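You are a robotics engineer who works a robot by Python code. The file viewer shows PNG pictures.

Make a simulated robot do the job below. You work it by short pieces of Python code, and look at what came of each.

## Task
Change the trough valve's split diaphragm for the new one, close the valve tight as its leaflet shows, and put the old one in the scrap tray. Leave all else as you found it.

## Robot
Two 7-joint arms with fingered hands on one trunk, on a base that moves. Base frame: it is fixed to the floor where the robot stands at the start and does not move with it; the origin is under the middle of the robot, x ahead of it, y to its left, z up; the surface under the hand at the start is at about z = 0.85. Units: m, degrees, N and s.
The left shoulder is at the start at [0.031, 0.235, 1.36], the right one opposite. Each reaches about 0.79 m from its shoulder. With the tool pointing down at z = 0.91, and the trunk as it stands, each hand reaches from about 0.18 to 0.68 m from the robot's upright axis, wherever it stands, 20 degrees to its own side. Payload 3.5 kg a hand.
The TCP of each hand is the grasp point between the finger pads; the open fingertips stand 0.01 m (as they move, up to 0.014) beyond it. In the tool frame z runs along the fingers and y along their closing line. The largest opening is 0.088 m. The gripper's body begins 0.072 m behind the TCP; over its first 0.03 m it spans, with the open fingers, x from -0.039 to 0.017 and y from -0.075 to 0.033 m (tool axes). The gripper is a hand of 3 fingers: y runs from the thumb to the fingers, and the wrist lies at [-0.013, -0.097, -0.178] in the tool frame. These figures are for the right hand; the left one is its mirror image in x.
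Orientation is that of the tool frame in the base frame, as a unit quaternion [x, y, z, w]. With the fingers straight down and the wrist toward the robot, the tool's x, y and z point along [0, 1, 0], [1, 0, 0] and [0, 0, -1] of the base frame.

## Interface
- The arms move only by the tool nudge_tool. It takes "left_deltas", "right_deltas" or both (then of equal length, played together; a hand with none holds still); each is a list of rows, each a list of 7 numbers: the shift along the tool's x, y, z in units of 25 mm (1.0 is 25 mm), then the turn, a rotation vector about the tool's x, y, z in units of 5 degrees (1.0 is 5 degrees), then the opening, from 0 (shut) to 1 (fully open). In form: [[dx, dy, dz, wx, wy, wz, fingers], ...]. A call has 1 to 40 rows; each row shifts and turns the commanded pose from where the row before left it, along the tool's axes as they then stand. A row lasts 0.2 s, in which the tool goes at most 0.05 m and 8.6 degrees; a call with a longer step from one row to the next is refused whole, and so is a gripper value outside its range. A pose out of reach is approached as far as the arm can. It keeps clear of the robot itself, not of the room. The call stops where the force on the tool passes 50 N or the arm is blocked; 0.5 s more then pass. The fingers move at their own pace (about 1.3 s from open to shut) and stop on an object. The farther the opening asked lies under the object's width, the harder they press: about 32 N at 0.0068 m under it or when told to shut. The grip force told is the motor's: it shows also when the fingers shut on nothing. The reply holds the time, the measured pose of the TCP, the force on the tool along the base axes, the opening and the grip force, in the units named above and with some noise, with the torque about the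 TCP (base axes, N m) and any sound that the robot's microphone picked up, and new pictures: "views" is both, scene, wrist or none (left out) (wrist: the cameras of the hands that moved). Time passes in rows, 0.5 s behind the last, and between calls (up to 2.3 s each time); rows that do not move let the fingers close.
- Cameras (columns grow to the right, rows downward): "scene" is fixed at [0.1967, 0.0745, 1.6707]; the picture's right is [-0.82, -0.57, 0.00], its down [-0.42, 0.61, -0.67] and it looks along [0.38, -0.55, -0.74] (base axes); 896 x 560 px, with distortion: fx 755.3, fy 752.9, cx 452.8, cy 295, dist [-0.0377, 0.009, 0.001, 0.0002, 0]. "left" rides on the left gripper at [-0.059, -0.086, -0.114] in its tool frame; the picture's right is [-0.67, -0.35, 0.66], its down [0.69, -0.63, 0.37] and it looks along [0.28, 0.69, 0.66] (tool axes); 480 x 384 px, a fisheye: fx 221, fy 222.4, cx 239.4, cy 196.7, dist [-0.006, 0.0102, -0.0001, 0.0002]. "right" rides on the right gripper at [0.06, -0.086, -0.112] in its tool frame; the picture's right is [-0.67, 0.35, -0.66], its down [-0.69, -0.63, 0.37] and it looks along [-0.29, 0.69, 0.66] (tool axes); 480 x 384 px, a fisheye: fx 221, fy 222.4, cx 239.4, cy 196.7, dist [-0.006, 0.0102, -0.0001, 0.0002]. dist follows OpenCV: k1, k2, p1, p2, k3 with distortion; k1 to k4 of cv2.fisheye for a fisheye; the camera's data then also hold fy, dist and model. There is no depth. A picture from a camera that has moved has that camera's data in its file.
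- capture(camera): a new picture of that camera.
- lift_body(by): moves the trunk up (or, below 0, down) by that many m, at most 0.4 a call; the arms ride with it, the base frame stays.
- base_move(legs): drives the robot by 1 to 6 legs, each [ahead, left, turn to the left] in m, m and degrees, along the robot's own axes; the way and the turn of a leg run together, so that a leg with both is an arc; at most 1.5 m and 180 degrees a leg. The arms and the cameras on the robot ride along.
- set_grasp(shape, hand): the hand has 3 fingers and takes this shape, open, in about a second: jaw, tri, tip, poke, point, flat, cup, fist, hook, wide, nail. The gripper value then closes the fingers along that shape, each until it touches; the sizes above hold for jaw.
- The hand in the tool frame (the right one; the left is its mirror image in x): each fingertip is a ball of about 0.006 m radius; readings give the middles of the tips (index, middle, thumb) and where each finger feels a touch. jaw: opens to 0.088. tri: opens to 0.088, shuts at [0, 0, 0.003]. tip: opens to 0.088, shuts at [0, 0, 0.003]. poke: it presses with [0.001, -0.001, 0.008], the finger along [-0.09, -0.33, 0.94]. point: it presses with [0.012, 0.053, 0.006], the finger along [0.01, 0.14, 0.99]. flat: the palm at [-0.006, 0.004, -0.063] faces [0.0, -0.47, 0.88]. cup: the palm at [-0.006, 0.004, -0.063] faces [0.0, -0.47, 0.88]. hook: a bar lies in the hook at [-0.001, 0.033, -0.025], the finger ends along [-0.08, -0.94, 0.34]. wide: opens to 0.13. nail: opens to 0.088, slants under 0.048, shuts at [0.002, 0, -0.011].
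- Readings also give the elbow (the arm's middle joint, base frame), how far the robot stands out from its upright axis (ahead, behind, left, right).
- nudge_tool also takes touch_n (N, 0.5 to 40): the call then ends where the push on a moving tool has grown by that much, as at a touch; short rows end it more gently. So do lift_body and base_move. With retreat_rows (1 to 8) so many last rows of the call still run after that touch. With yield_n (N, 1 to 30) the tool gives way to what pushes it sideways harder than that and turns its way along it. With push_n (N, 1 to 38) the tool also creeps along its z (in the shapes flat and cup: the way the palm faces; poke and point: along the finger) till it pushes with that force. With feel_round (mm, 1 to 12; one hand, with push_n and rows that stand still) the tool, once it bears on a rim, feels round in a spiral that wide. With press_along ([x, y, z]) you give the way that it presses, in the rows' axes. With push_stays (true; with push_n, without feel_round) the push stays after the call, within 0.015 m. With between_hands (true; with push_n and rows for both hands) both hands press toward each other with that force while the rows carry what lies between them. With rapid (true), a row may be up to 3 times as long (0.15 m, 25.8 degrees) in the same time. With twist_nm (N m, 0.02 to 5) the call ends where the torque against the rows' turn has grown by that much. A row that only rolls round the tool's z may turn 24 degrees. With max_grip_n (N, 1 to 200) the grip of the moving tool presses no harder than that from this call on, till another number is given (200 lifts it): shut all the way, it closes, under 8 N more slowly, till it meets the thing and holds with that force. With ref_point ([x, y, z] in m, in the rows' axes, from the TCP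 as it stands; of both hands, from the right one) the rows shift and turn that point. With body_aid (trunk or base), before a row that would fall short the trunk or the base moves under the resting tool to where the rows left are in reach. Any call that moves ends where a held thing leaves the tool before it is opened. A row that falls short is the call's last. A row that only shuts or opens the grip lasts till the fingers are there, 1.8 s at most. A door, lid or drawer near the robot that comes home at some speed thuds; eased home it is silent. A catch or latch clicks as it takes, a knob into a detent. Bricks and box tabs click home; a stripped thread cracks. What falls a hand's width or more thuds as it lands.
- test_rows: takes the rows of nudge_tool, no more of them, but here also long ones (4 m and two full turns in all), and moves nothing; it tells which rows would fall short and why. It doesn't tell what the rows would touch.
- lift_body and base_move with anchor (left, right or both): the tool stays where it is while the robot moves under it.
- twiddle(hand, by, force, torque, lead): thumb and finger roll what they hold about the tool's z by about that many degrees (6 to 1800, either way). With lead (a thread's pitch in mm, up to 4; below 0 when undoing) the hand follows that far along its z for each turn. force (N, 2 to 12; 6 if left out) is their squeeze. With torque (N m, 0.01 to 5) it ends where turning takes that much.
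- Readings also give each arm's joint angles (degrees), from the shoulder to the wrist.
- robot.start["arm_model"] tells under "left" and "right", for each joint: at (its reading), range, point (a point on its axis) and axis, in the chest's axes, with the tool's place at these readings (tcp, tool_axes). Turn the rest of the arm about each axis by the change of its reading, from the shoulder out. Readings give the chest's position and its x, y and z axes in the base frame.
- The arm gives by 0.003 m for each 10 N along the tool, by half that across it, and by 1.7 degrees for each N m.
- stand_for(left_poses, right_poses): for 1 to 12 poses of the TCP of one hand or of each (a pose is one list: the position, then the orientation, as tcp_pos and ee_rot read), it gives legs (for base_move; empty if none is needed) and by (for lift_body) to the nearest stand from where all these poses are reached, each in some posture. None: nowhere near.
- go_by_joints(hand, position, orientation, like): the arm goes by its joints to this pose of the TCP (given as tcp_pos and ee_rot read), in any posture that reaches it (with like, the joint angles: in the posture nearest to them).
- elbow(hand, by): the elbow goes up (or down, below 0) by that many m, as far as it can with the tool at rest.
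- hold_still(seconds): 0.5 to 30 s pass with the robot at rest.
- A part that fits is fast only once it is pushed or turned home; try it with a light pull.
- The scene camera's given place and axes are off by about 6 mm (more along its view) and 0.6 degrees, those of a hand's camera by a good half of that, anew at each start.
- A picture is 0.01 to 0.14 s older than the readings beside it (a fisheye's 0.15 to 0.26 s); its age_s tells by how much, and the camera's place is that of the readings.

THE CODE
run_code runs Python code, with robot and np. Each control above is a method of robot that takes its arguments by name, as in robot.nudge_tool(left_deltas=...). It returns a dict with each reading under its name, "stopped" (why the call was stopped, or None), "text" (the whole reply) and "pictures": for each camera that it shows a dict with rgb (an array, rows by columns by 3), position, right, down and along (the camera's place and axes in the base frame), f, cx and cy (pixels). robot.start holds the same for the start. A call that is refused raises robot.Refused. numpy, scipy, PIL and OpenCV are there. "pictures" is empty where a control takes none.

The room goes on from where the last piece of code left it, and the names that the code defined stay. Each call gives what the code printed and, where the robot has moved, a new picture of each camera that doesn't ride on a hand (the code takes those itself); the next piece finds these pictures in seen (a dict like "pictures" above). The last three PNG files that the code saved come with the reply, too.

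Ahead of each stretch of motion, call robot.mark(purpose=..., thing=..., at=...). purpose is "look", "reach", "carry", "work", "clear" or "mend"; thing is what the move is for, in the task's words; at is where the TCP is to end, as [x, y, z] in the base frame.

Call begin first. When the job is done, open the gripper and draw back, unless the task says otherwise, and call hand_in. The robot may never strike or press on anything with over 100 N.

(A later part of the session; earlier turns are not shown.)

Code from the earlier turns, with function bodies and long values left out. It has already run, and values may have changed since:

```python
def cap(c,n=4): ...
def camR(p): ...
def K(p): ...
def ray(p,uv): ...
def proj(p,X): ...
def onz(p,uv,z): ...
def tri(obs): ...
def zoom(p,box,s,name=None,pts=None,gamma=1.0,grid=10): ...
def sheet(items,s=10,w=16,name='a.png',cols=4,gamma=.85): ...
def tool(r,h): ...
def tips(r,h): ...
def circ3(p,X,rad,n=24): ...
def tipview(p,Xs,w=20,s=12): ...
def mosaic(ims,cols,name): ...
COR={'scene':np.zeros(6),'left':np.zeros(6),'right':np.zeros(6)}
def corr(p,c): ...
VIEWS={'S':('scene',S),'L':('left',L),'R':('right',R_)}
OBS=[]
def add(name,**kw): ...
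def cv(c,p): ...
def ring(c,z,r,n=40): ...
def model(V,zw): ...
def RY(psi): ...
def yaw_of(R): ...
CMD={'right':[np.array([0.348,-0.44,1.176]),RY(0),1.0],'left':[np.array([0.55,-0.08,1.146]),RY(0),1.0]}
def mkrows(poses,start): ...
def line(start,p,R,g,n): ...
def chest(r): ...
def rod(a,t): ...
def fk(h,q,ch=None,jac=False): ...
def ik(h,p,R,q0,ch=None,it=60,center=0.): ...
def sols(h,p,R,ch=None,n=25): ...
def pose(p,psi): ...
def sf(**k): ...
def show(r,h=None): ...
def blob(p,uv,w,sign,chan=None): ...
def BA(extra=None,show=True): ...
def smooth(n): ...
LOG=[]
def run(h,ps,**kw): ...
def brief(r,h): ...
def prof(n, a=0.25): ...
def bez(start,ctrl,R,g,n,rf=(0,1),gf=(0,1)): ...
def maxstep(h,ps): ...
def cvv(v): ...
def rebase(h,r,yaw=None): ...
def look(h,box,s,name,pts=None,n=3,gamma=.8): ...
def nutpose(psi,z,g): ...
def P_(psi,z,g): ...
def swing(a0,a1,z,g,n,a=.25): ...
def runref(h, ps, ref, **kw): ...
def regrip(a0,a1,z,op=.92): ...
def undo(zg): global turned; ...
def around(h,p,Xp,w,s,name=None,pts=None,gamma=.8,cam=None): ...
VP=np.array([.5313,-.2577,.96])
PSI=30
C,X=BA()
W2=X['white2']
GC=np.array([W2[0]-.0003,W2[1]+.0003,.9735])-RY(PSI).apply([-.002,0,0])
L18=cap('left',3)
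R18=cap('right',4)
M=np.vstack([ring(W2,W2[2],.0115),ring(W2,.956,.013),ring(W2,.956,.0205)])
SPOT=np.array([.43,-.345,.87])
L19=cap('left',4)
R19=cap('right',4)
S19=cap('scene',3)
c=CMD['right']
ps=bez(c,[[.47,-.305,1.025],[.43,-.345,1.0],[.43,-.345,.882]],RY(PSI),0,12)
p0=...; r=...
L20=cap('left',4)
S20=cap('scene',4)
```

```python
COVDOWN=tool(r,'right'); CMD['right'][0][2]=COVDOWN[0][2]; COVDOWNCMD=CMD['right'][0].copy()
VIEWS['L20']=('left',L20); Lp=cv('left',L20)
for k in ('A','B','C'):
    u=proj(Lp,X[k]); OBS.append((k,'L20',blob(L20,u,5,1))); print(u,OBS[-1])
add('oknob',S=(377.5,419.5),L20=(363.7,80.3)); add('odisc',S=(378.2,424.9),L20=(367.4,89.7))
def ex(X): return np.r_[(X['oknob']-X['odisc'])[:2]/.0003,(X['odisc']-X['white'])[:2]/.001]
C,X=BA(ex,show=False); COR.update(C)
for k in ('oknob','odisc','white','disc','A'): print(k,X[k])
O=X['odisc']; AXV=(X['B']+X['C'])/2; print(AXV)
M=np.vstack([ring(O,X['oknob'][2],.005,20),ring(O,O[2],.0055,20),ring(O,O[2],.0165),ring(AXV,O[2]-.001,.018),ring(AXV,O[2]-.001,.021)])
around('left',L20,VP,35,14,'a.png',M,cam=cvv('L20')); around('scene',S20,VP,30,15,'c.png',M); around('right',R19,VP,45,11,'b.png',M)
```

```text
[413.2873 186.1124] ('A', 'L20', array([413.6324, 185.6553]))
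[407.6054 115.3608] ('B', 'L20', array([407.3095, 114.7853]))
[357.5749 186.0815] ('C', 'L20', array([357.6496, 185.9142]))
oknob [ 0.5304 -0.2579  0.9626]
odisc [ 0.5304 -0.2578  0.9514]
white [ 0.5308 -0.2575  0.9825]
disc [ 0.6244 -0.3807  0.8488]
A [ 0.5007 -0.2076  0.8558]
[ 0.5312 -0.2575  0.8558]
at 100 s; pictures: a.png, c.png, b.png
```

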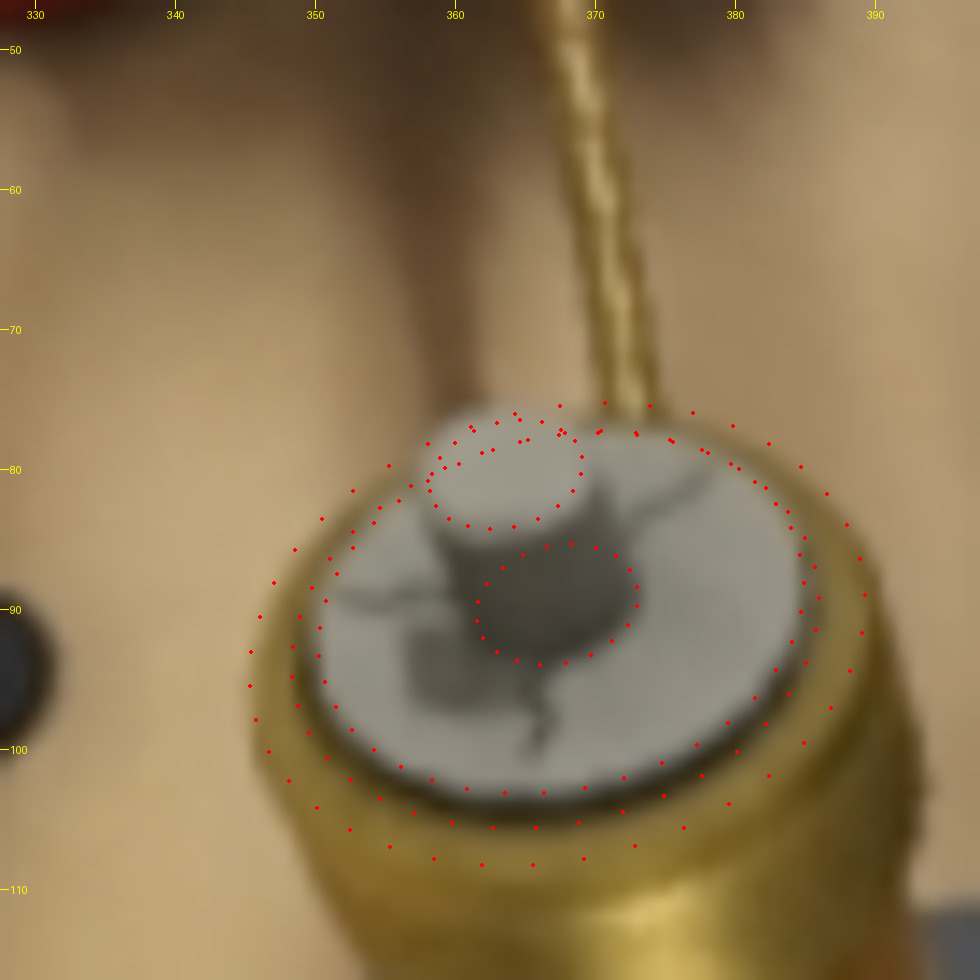

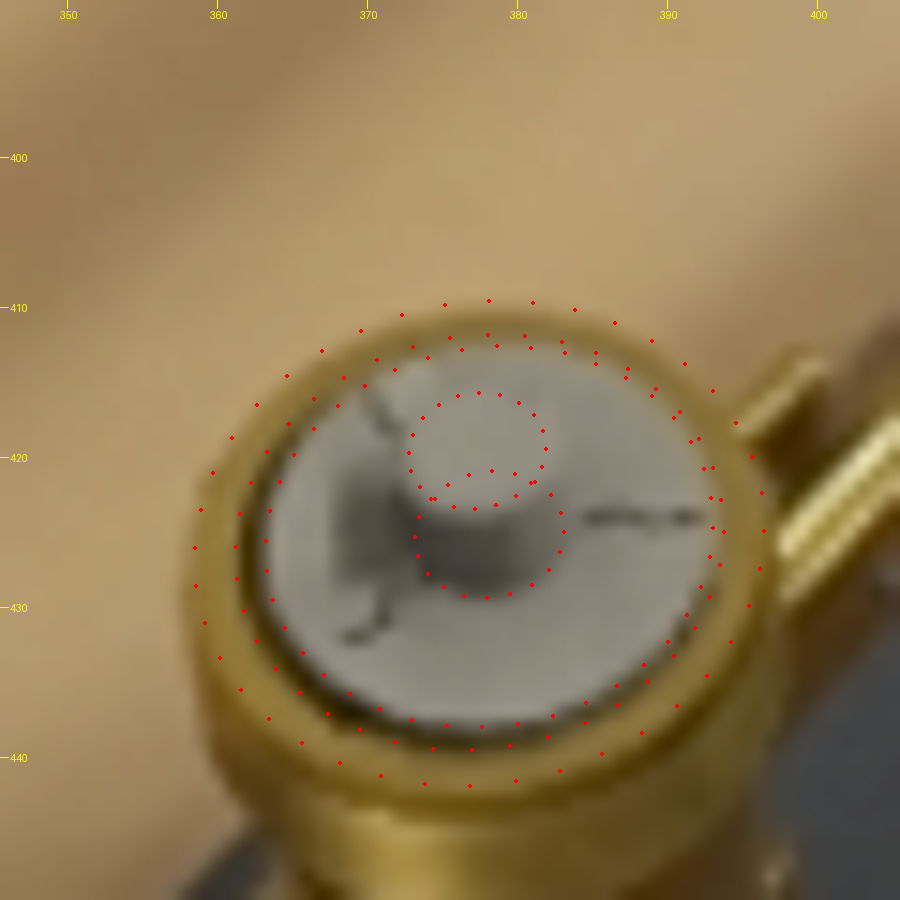

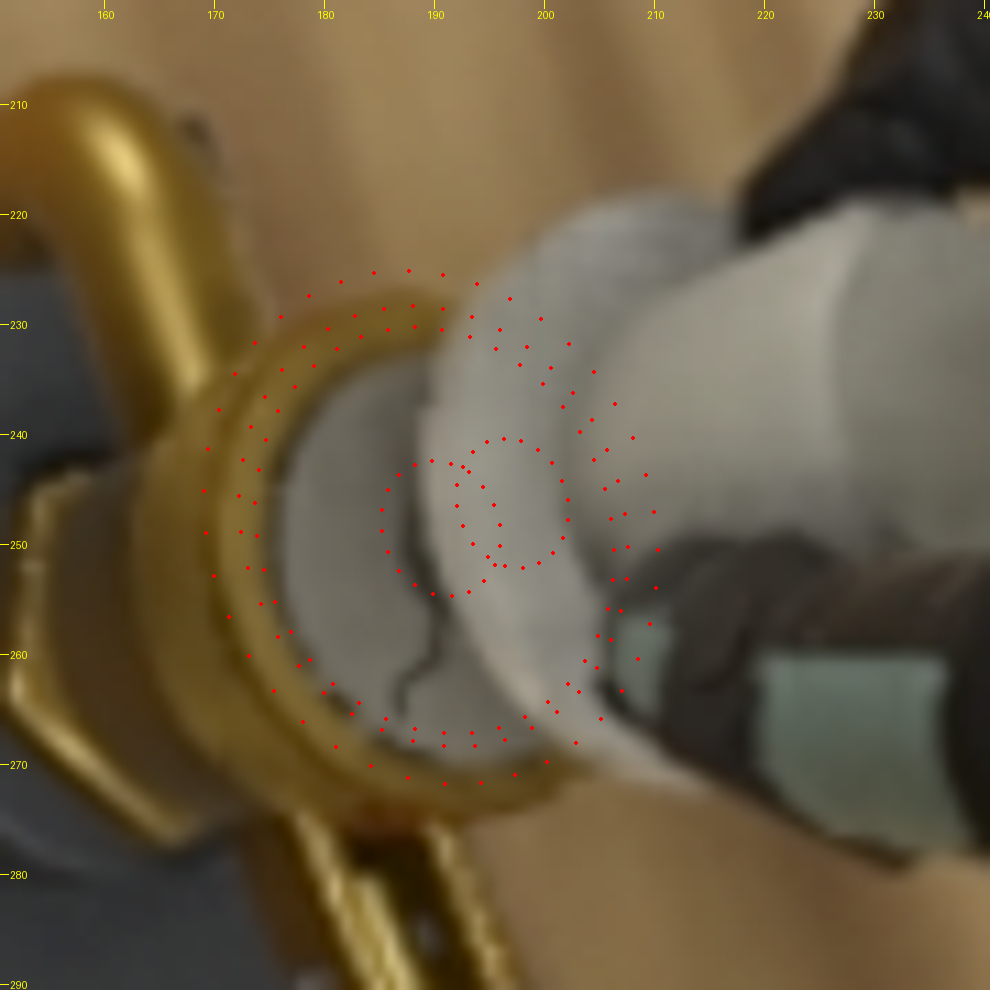

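```python
c=CMD['right']; p0=c[0].copy()
robot.mark(purpose='clear',thing='white valve cover',at=list(map(float,p0+[0,0,.04])))
r=run('right',[(p0,c[1],.55),(p0+[0,0,.006],c[1],.6),(p0+[0,0,.02],c[1],.65)]); brief(r,'right')
GK=np.array([O[0],O[1],.9606]); BIAS=np.array([.0007,-.0018,0])
robot.mark(purpose='reach',thing='old split diaphragm',at=list(map(float,GK)))
ps=bez(CMD['right'],[[.43,-.345,.99],[.48,-.30,1.015],GK-BIAS+[0,0,.035]],RY(PSI),1.,11); print(maxstep('right',ps))
r=run('right',ps); brief(r,'right')
r=robot.set_grasp(shape='tip',hand='right'); LOG.append(r); brief(r,'right'); CMD['right'][2]=1.
L21=cap('left',3); R21=cap('right',4)
zoom(R21,(130,150,300,330),6,'b.png',pts=proj(cv('right',R21),M),gamma=.8); zoom(L21,(260,0,440,130),6,'a.png',gamma=.8)
```

```text
t 101.9 stopped: None | p [ 0.4293 -0.3453  0.8881] yaw 30.0 tilt [-0.06 -0.1 ] err [-0.7 -0.3 -0.7] F [0.0, -0.5, 0.1] M [0.02, -0.03, -0.02] gap 0.0572 grip 0.0
    right_fingertips: [[0.0044, 0.0341, 0.0022], [-0.0083, 0.0339, 0.0034], [0.0001, -0.0343, 0.0025]]
    right joints allow a turn about the tool's z of: [90.0, -40.0]
(np.float64(23.124289826067766), np.float64(0.0))
t 104.5 stopped: None | p [ 0.5303 -0.2587  0.9951] yaw 30.0 tilt [-0.21 -0.14] err [ 0.6 -2.7 -0.5] F [0.6, -0.2, 0.7] M [0.0, 0.02, 0.01] gap 0.0843 grip 0.1
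    right_fingertips: [[0.0054, 0.0498, 0.0018], [-0.0084, 0.0502, 0.0028], [0.0008, -0.0502, 0.0006]]
    right joints allow a turn about the tool's z of: [90.0, -130.0]
t 105.4 stopped: None | p [ 0.5299 -0.2589  0.9951] yaw 30.0 tilt [-0.06 -0.1 ] err [ 0.2 -2.9 -0.5] F [-0.1, -0.8, -1.0] M [-0.01, 0.02, 0.02] gap 0.0849 grip 0.0
    right_fingertips: [[0.0014, 0.0488, 0.0018], [-0.007, -0.0032, -0.0375], [0.0008, -0.0502, 0.0006]]
at 105 s; pictures: scene, b.png, a.png
```

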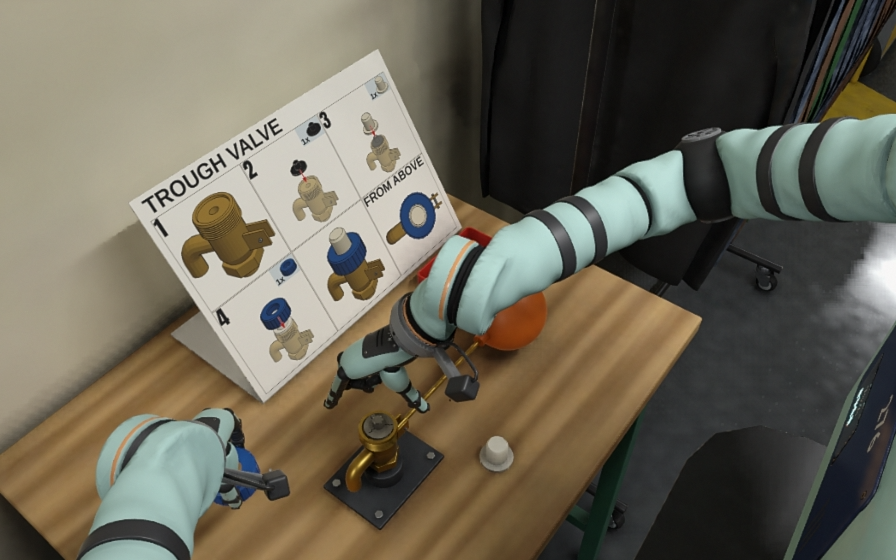

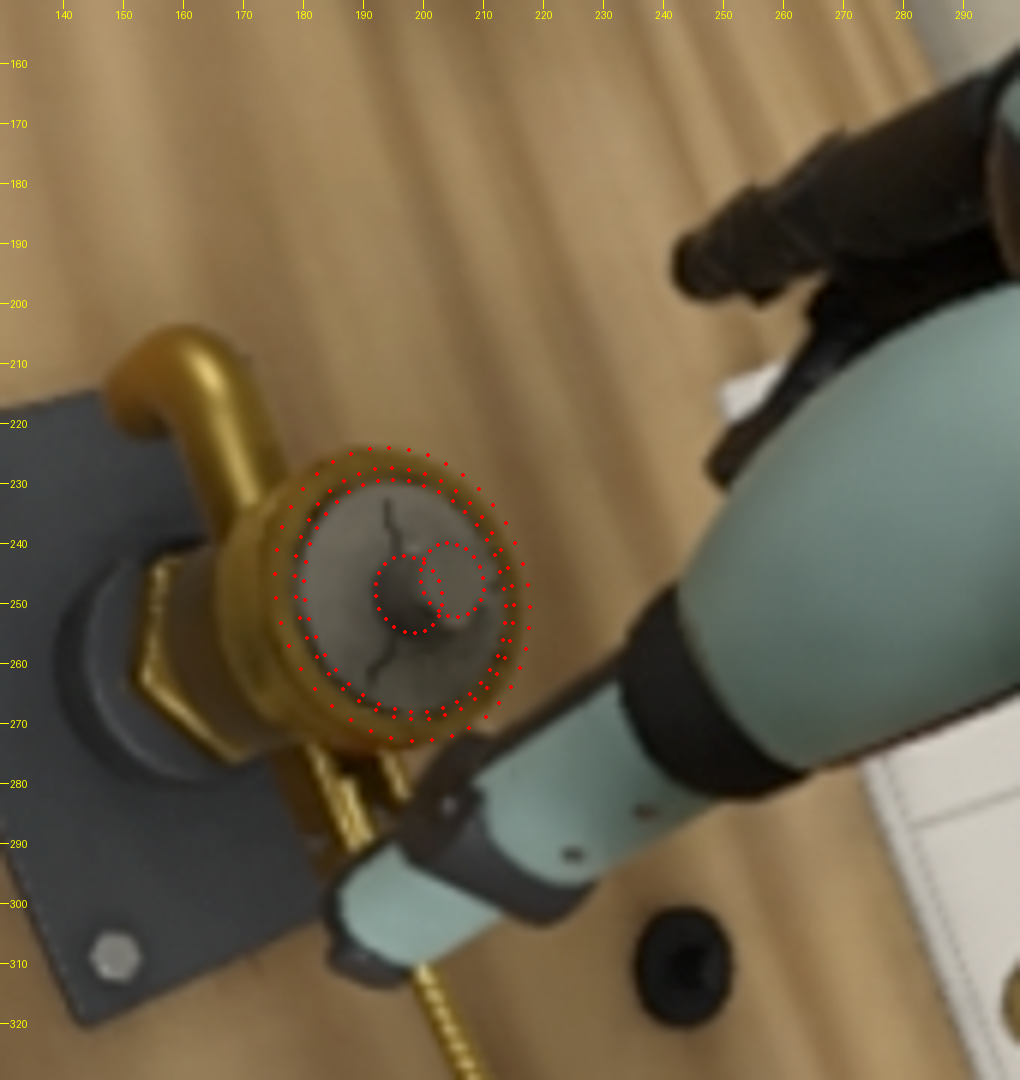

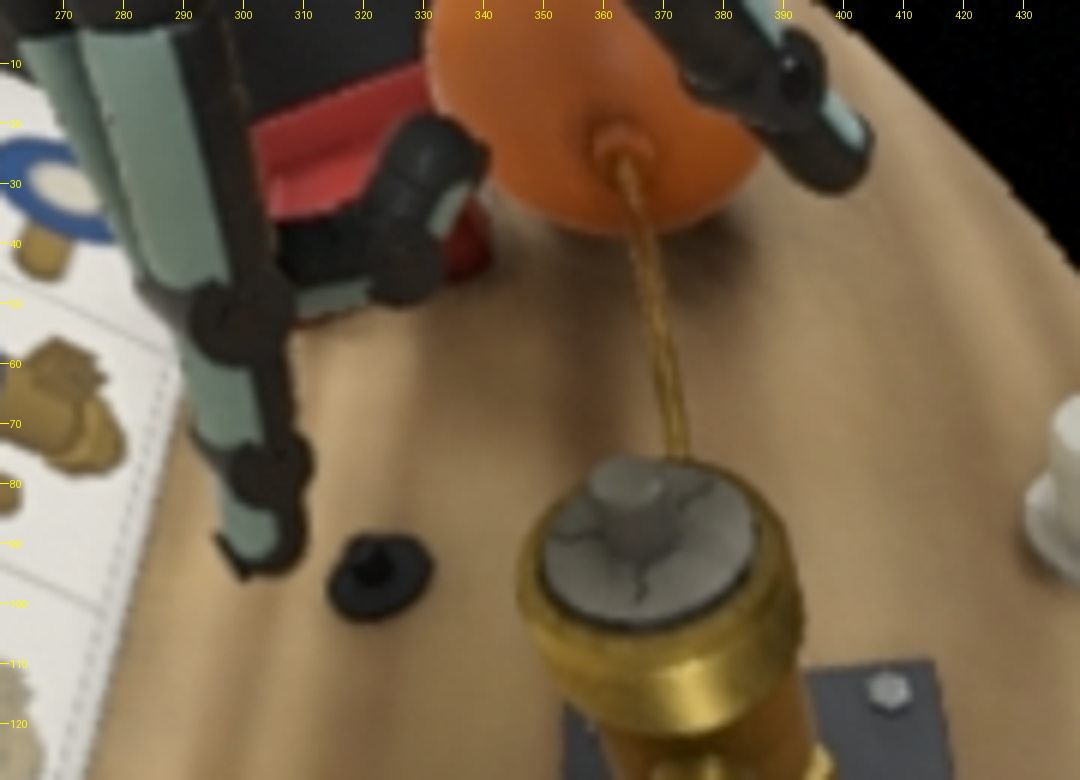

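```python
def goto_meas(h,r,target):
    # command that should bring the measured TCP to target
    p,_=tool(r,h); return CMD[h][0]+(np.array(target)-p)
GK=np.array([.5307,-.2583,.9612])
t=goto_meas('right',r,GK)
ps=bez(CMD['right'],[t+[0,0,.012],t],RY(PSI),.25,8,gf=(0,.8))
r=run('right',ps+[ps[-1]]); brief(r,'right')
L22=cap('left',3); R22=cap('right',4); S22=cap('scene',3)
tr=tips(r,'right')[[0,2]]
def withtips(h,p,Xp,w,s,name,M,tr):
    pc=cv(h,p); u,v=proj(pc,Xp).astype(int)
    zoom(p,(u-w,v-w,u+w,v+w),s,name,pts=np.vstack(([proj(pc,M)] if M is not None else [])+[circ3(pc,t,.006,16) for t in tr]),gamma=.7)
Mk=np.vstack([ring(O,.9626,.0053,16),ring(O,O[2],.0165,30)])
withtips('left',L22,VP,40,12,'a.png',Mk,tr); withtips('right',R22,VP,45,11,'b.png',Mk,tr); withtips('scene',S22,VP,35,13,'c.png',Mk,tr)
```

```text
t 107.7 stopped: None | p [ 0.5315 -0.2574  0.9617] yaw 30.0 tilt [-0.06 -0.1 ] err [ 1. -2. -0.] F [1.8, 1.0, 2.5] M [0.02, -0.05, -0.01] gap 0.0219 grip 9.9
    right_fingertips: [[0.0008, 0.0139, 0.0029], [-0.0082, -0.0029, -0.0435], [0.0, -0.0174, 0.0018]]
    right_touch: [[-0.0033, 0.0137, 0.0093], -, [-0.0015, -0.0184, 0.0089]]
    right joints allow a turn about the tool's z of: [90.0, -120.0]
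at 108 s; pictures: scene, a.png, b.png, c.png
```

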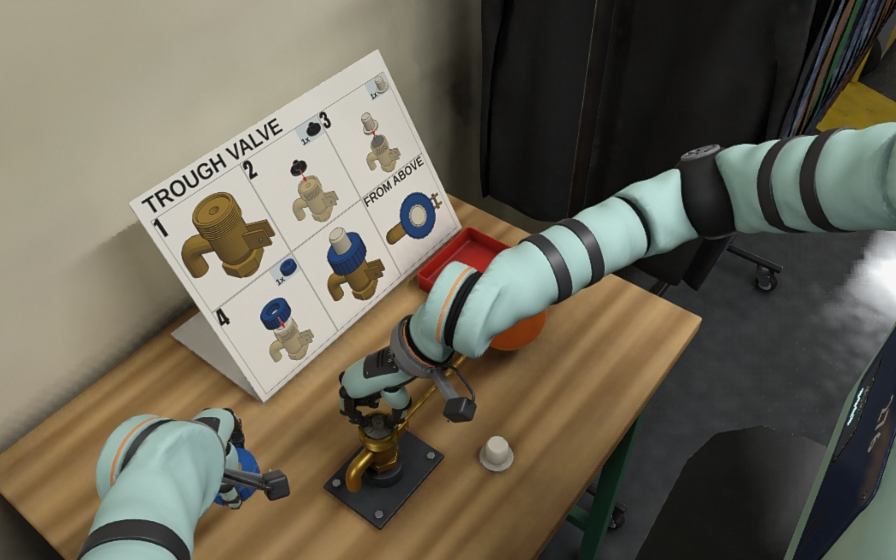

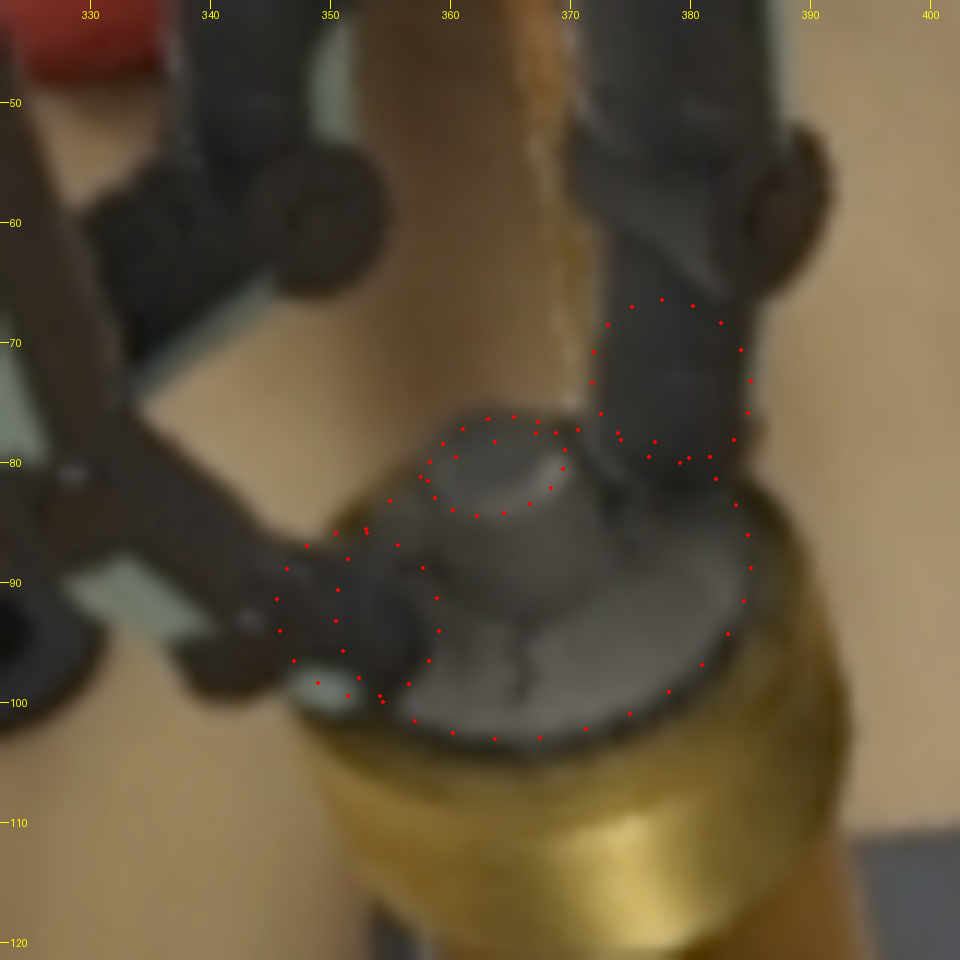

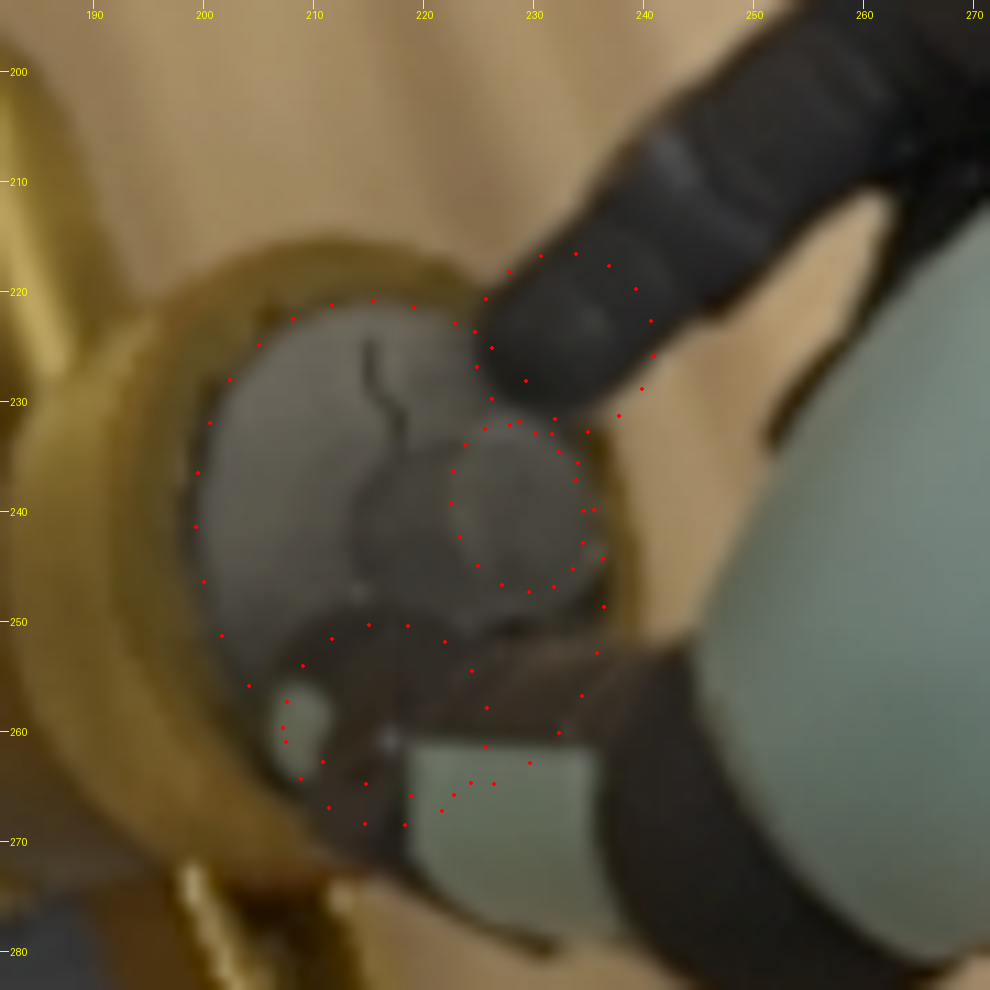

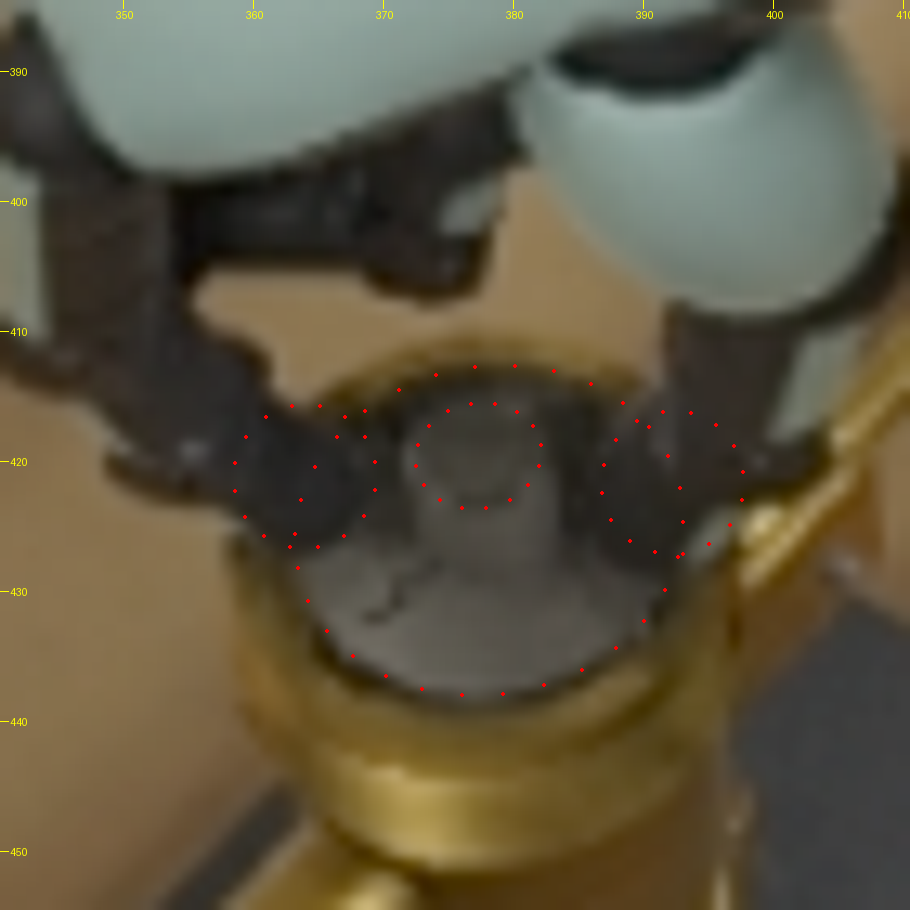

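```python
c=CMD['right']; p0=c[0]+[0,0,.0014]
r=run('right',[(p0,c[1],.25),(p0,c[1],0.),(p0,c[1],0.),(p0,c[1],0.)],max_grip_n=10); brief(r,'right')
L23=cap('left',3); R23=cap('right',4); S23=cap('scene',3)
tr=tips(r,'right')[[0,2]]
withtips('left',L23,VP,40,12,'a.png',Mk,tr); withtips('right',R23,VP,45,11,'b.png',Mk,tr); withtips('scene',S23,VP,35,13,'c.png',Mk,tr)
```

```text
t 108.7 stopped: None | p [ 0.5321 -0.2577  0.9626] yaw 30.0 tilt [-0.06 -0.1 ] err [ 1.6 -2.3 -0.5] F [-0.4, -0.2, 0.8] M [0.02, -0.04, -0.01] gap 0.0195 grip 3.9
    right_mean force: [0.15, 0.34, 0.2]
    right_fingertips: [[0.0014, 0.014, 0.0032], [-0.0083, -0.0015, -0.0475], [0.0, -0.0174, 0.0018]]
    right_touch: [[-0.0022, 0.0143, 0.0091], -, [-0.0011, -0.018, 0.0082]]
    right joints allow a turn about the tool's z of: [90.0, -120.0]
at 109 s; pictures: scene, a.png, b.png, c.png
```

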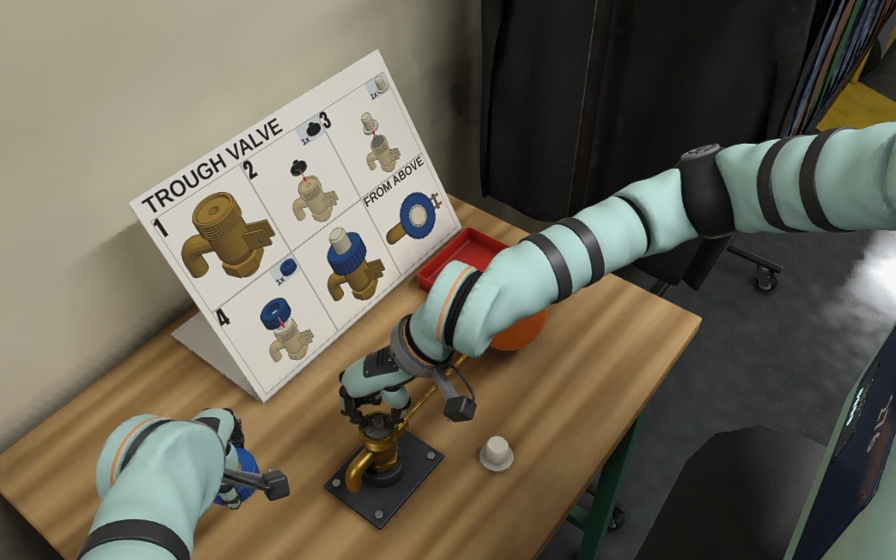

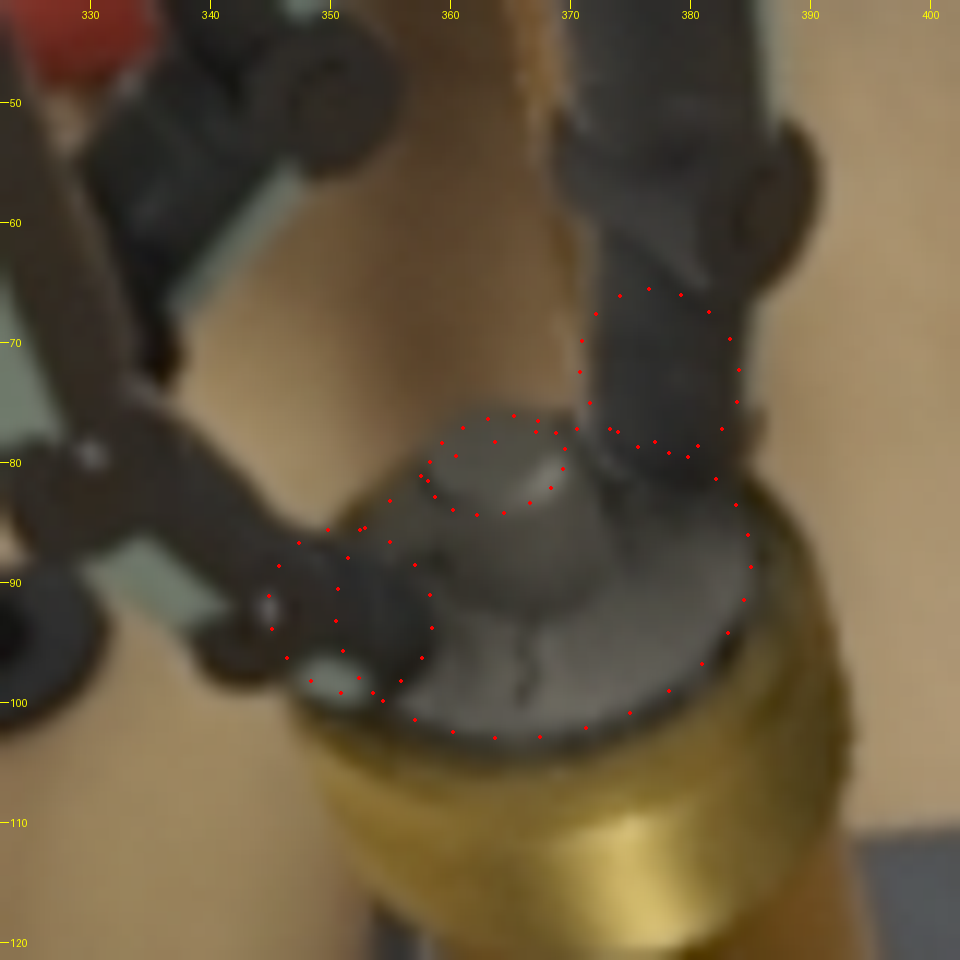

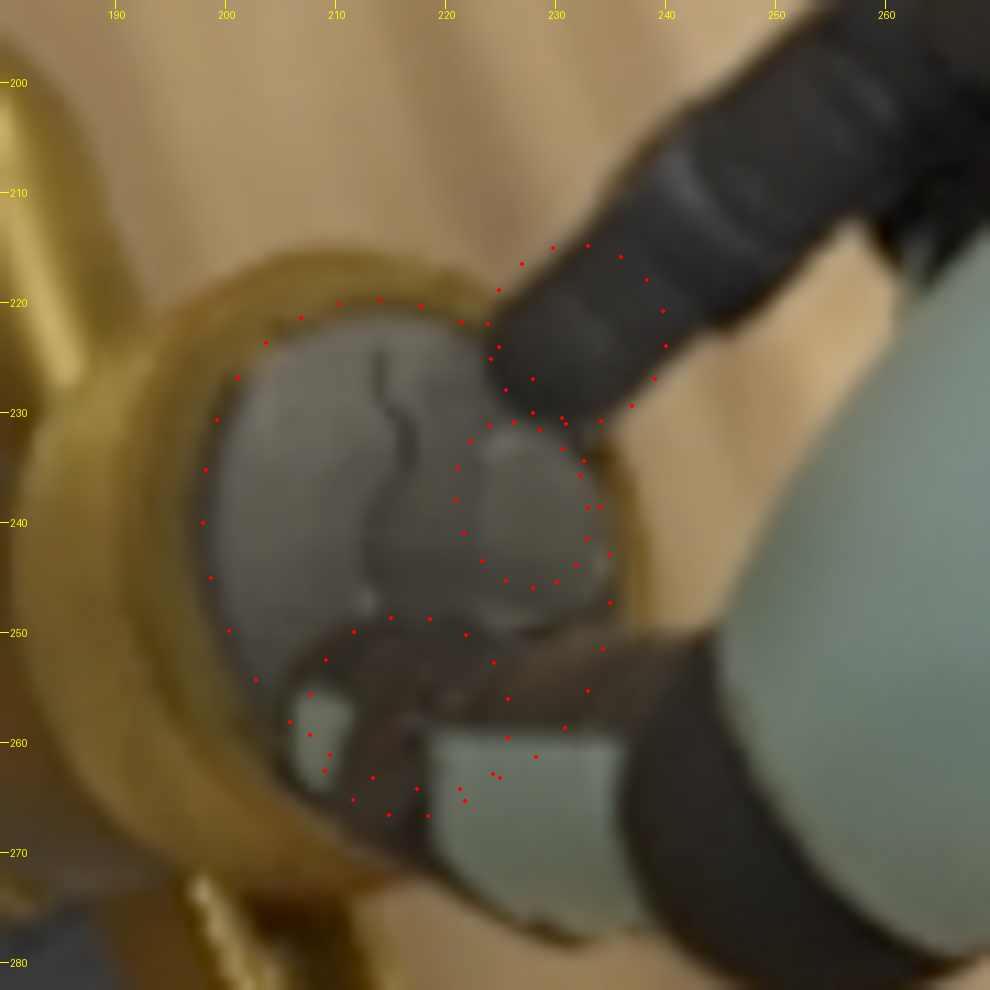

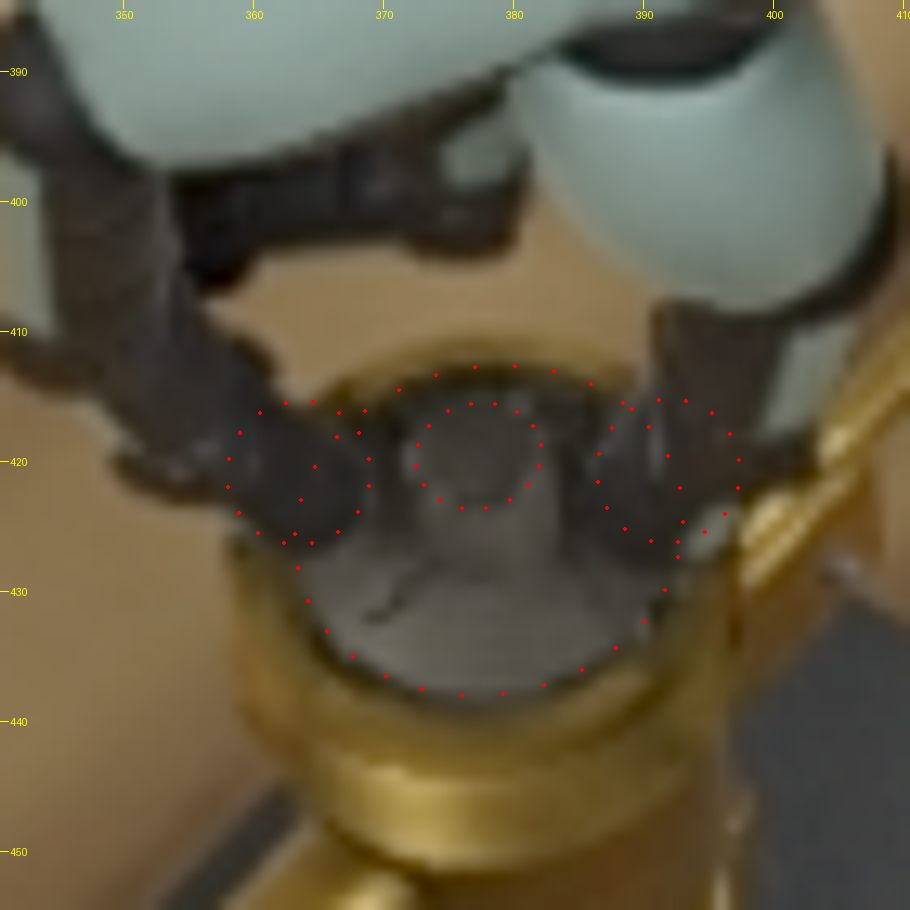

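```python
c=CMD['right']; p0=c[0]+[-.0004,-.0002,.0012]
r=run('right',[(p0,c[1],0.)]*6); brief(r,'right')
L24=cap('left',3); R24=cap('right',4); S24=cap('scene',3)
tr=tips(r,'right')[[0,2]]
withtips('left',L24,VP,40,12,'a.png',Mk,tr); withtips('right',R24,VP,45,11,'b.png',Mk,tr); withtips('scene',S24,VP,35,13,'c.png',Mk,tr)
```

```text
t 110.0 stopped: None | p [ 0.532  -0.2561  0.9641] yaw 30.0 tilt [-0.06 -0.1 ] err [ 1.9 -0.5 -0.2] F [3.0, 0.7, -0.1] M [0.01, -0.03, 0.02] gap 0.0197 grip 10.2
    right_mean force: [2.29, 0.63, -0.19]
    right_fingertips: [[-0.0003, 0.0125, 0.0033], [-0.0078, -0.0021, -0.0483], [0.0015, -0.0133, 0.0003]]
    right_touch: [[-0.0025, 0.0136, 0.0088], -, [0.0001, -0.0088, 0.0008]]
    right joints allow a turn about the tool's z of: [90.0, -120.0]
at 110 s; pictures: scene, a.png, b.png, c.png
```

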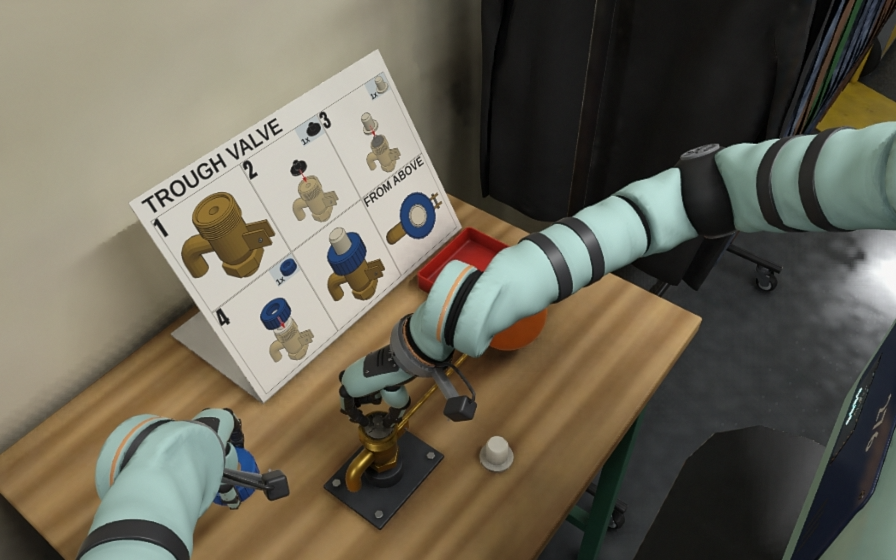

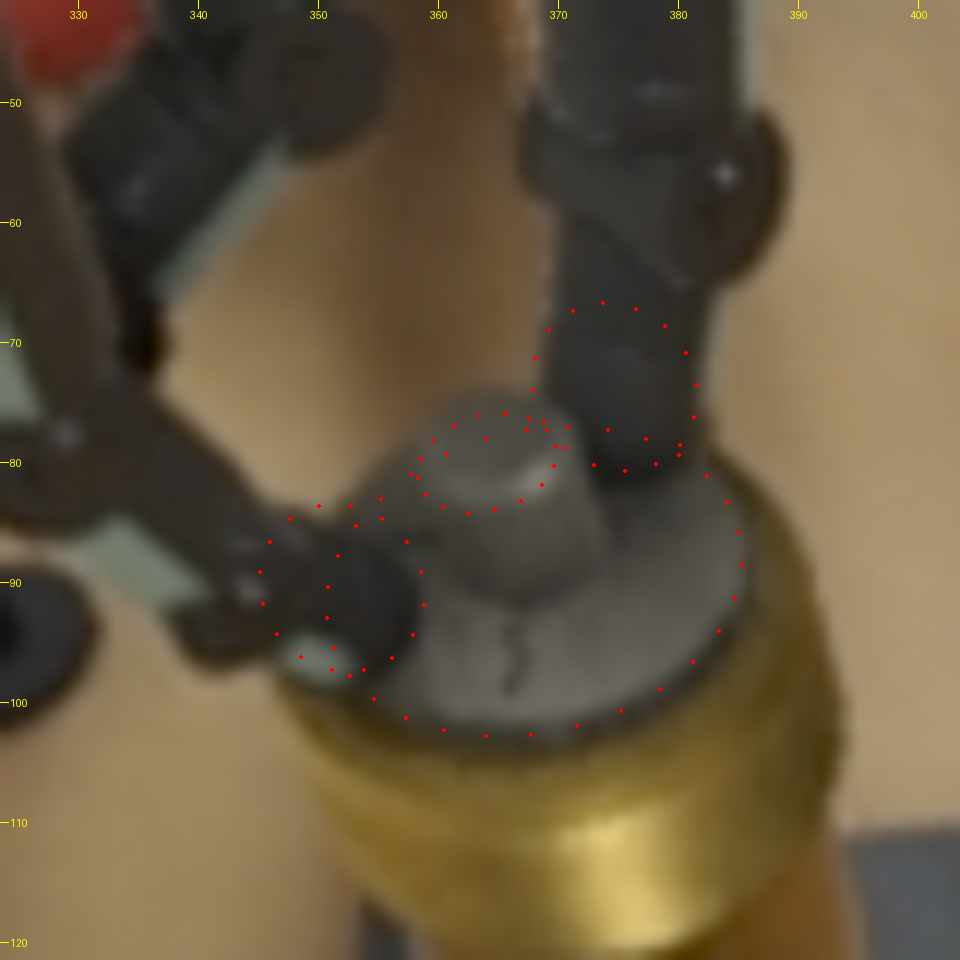

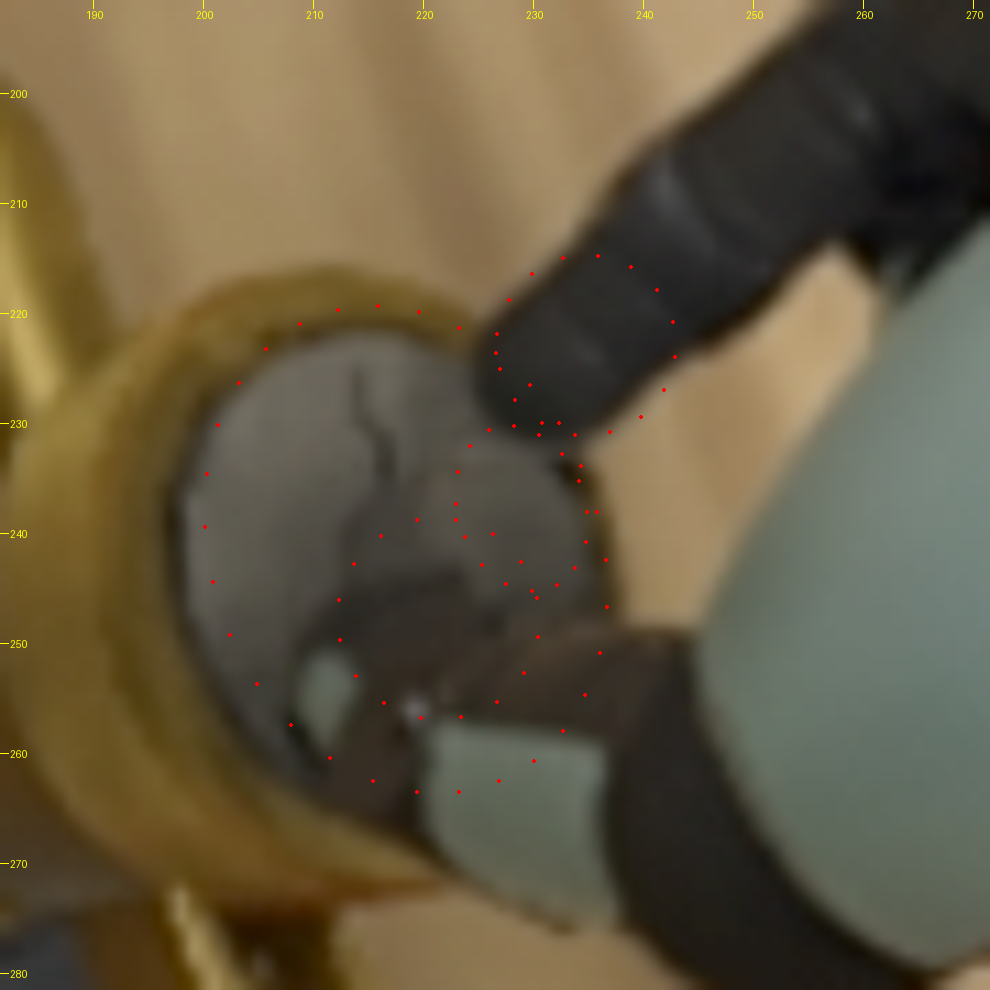

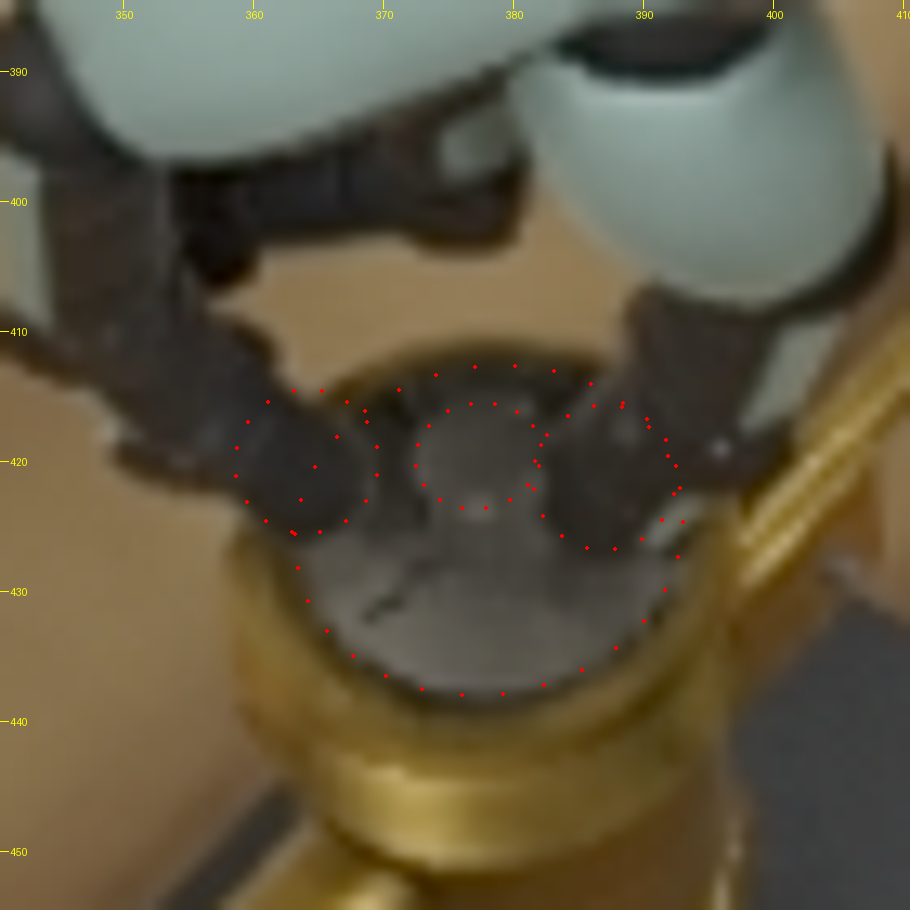

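```python
robot.mark(purpose='mend',thing='old split diaphragm (centre the pinch on its knob)',at=[.5298,-.2574,.964])
c=CMD['right']; p0=c[0].copy(); p1=p0+RY(PSI).apply([0,-.0022,0])
r=run('right',[(p0,c[1],.28),(p1,c[1],.28),(p1,c[1],.28),(p1,c[1],.28)]); brief(r,'right')
L25=cap('left',3); R25=cap('right',4); S25=cap('scene',3)
tr=tips(r,'right')[[0,2]]
withtips('left',L25,VP,40,12,'a.png',Mk,tr); withtips('right',R25,VP,45,11,'b.png',Mk,tr); withtips('scene',S25,VP,35,13,'c.png',Mk,tr)
```

```text
t 111.7 stopped: None | p [ 0.5283 -0.2592  0.9654] yaw 30.0 tilt [-0.06 -0.1 ] err [ 0.1 -2.5  1.1] F [-0.2, -0.3, -0.3] M [-0.03, 0.01, -0.04] gap 0.0241 grip 0.1
    right_mean force: [0.03, -0.19, -0.3]
    right_fingertips: [[0.0, 0.0181, 0.0039], [-0.0076, -0.0032, -0.0407], [-0.0006, -0.0186, 0.0033]]
    right joints allow a turn about the tool's z of: [90.0, -120.0]
at 112 s; pictures: scene, a.png, b.png, c.png
```

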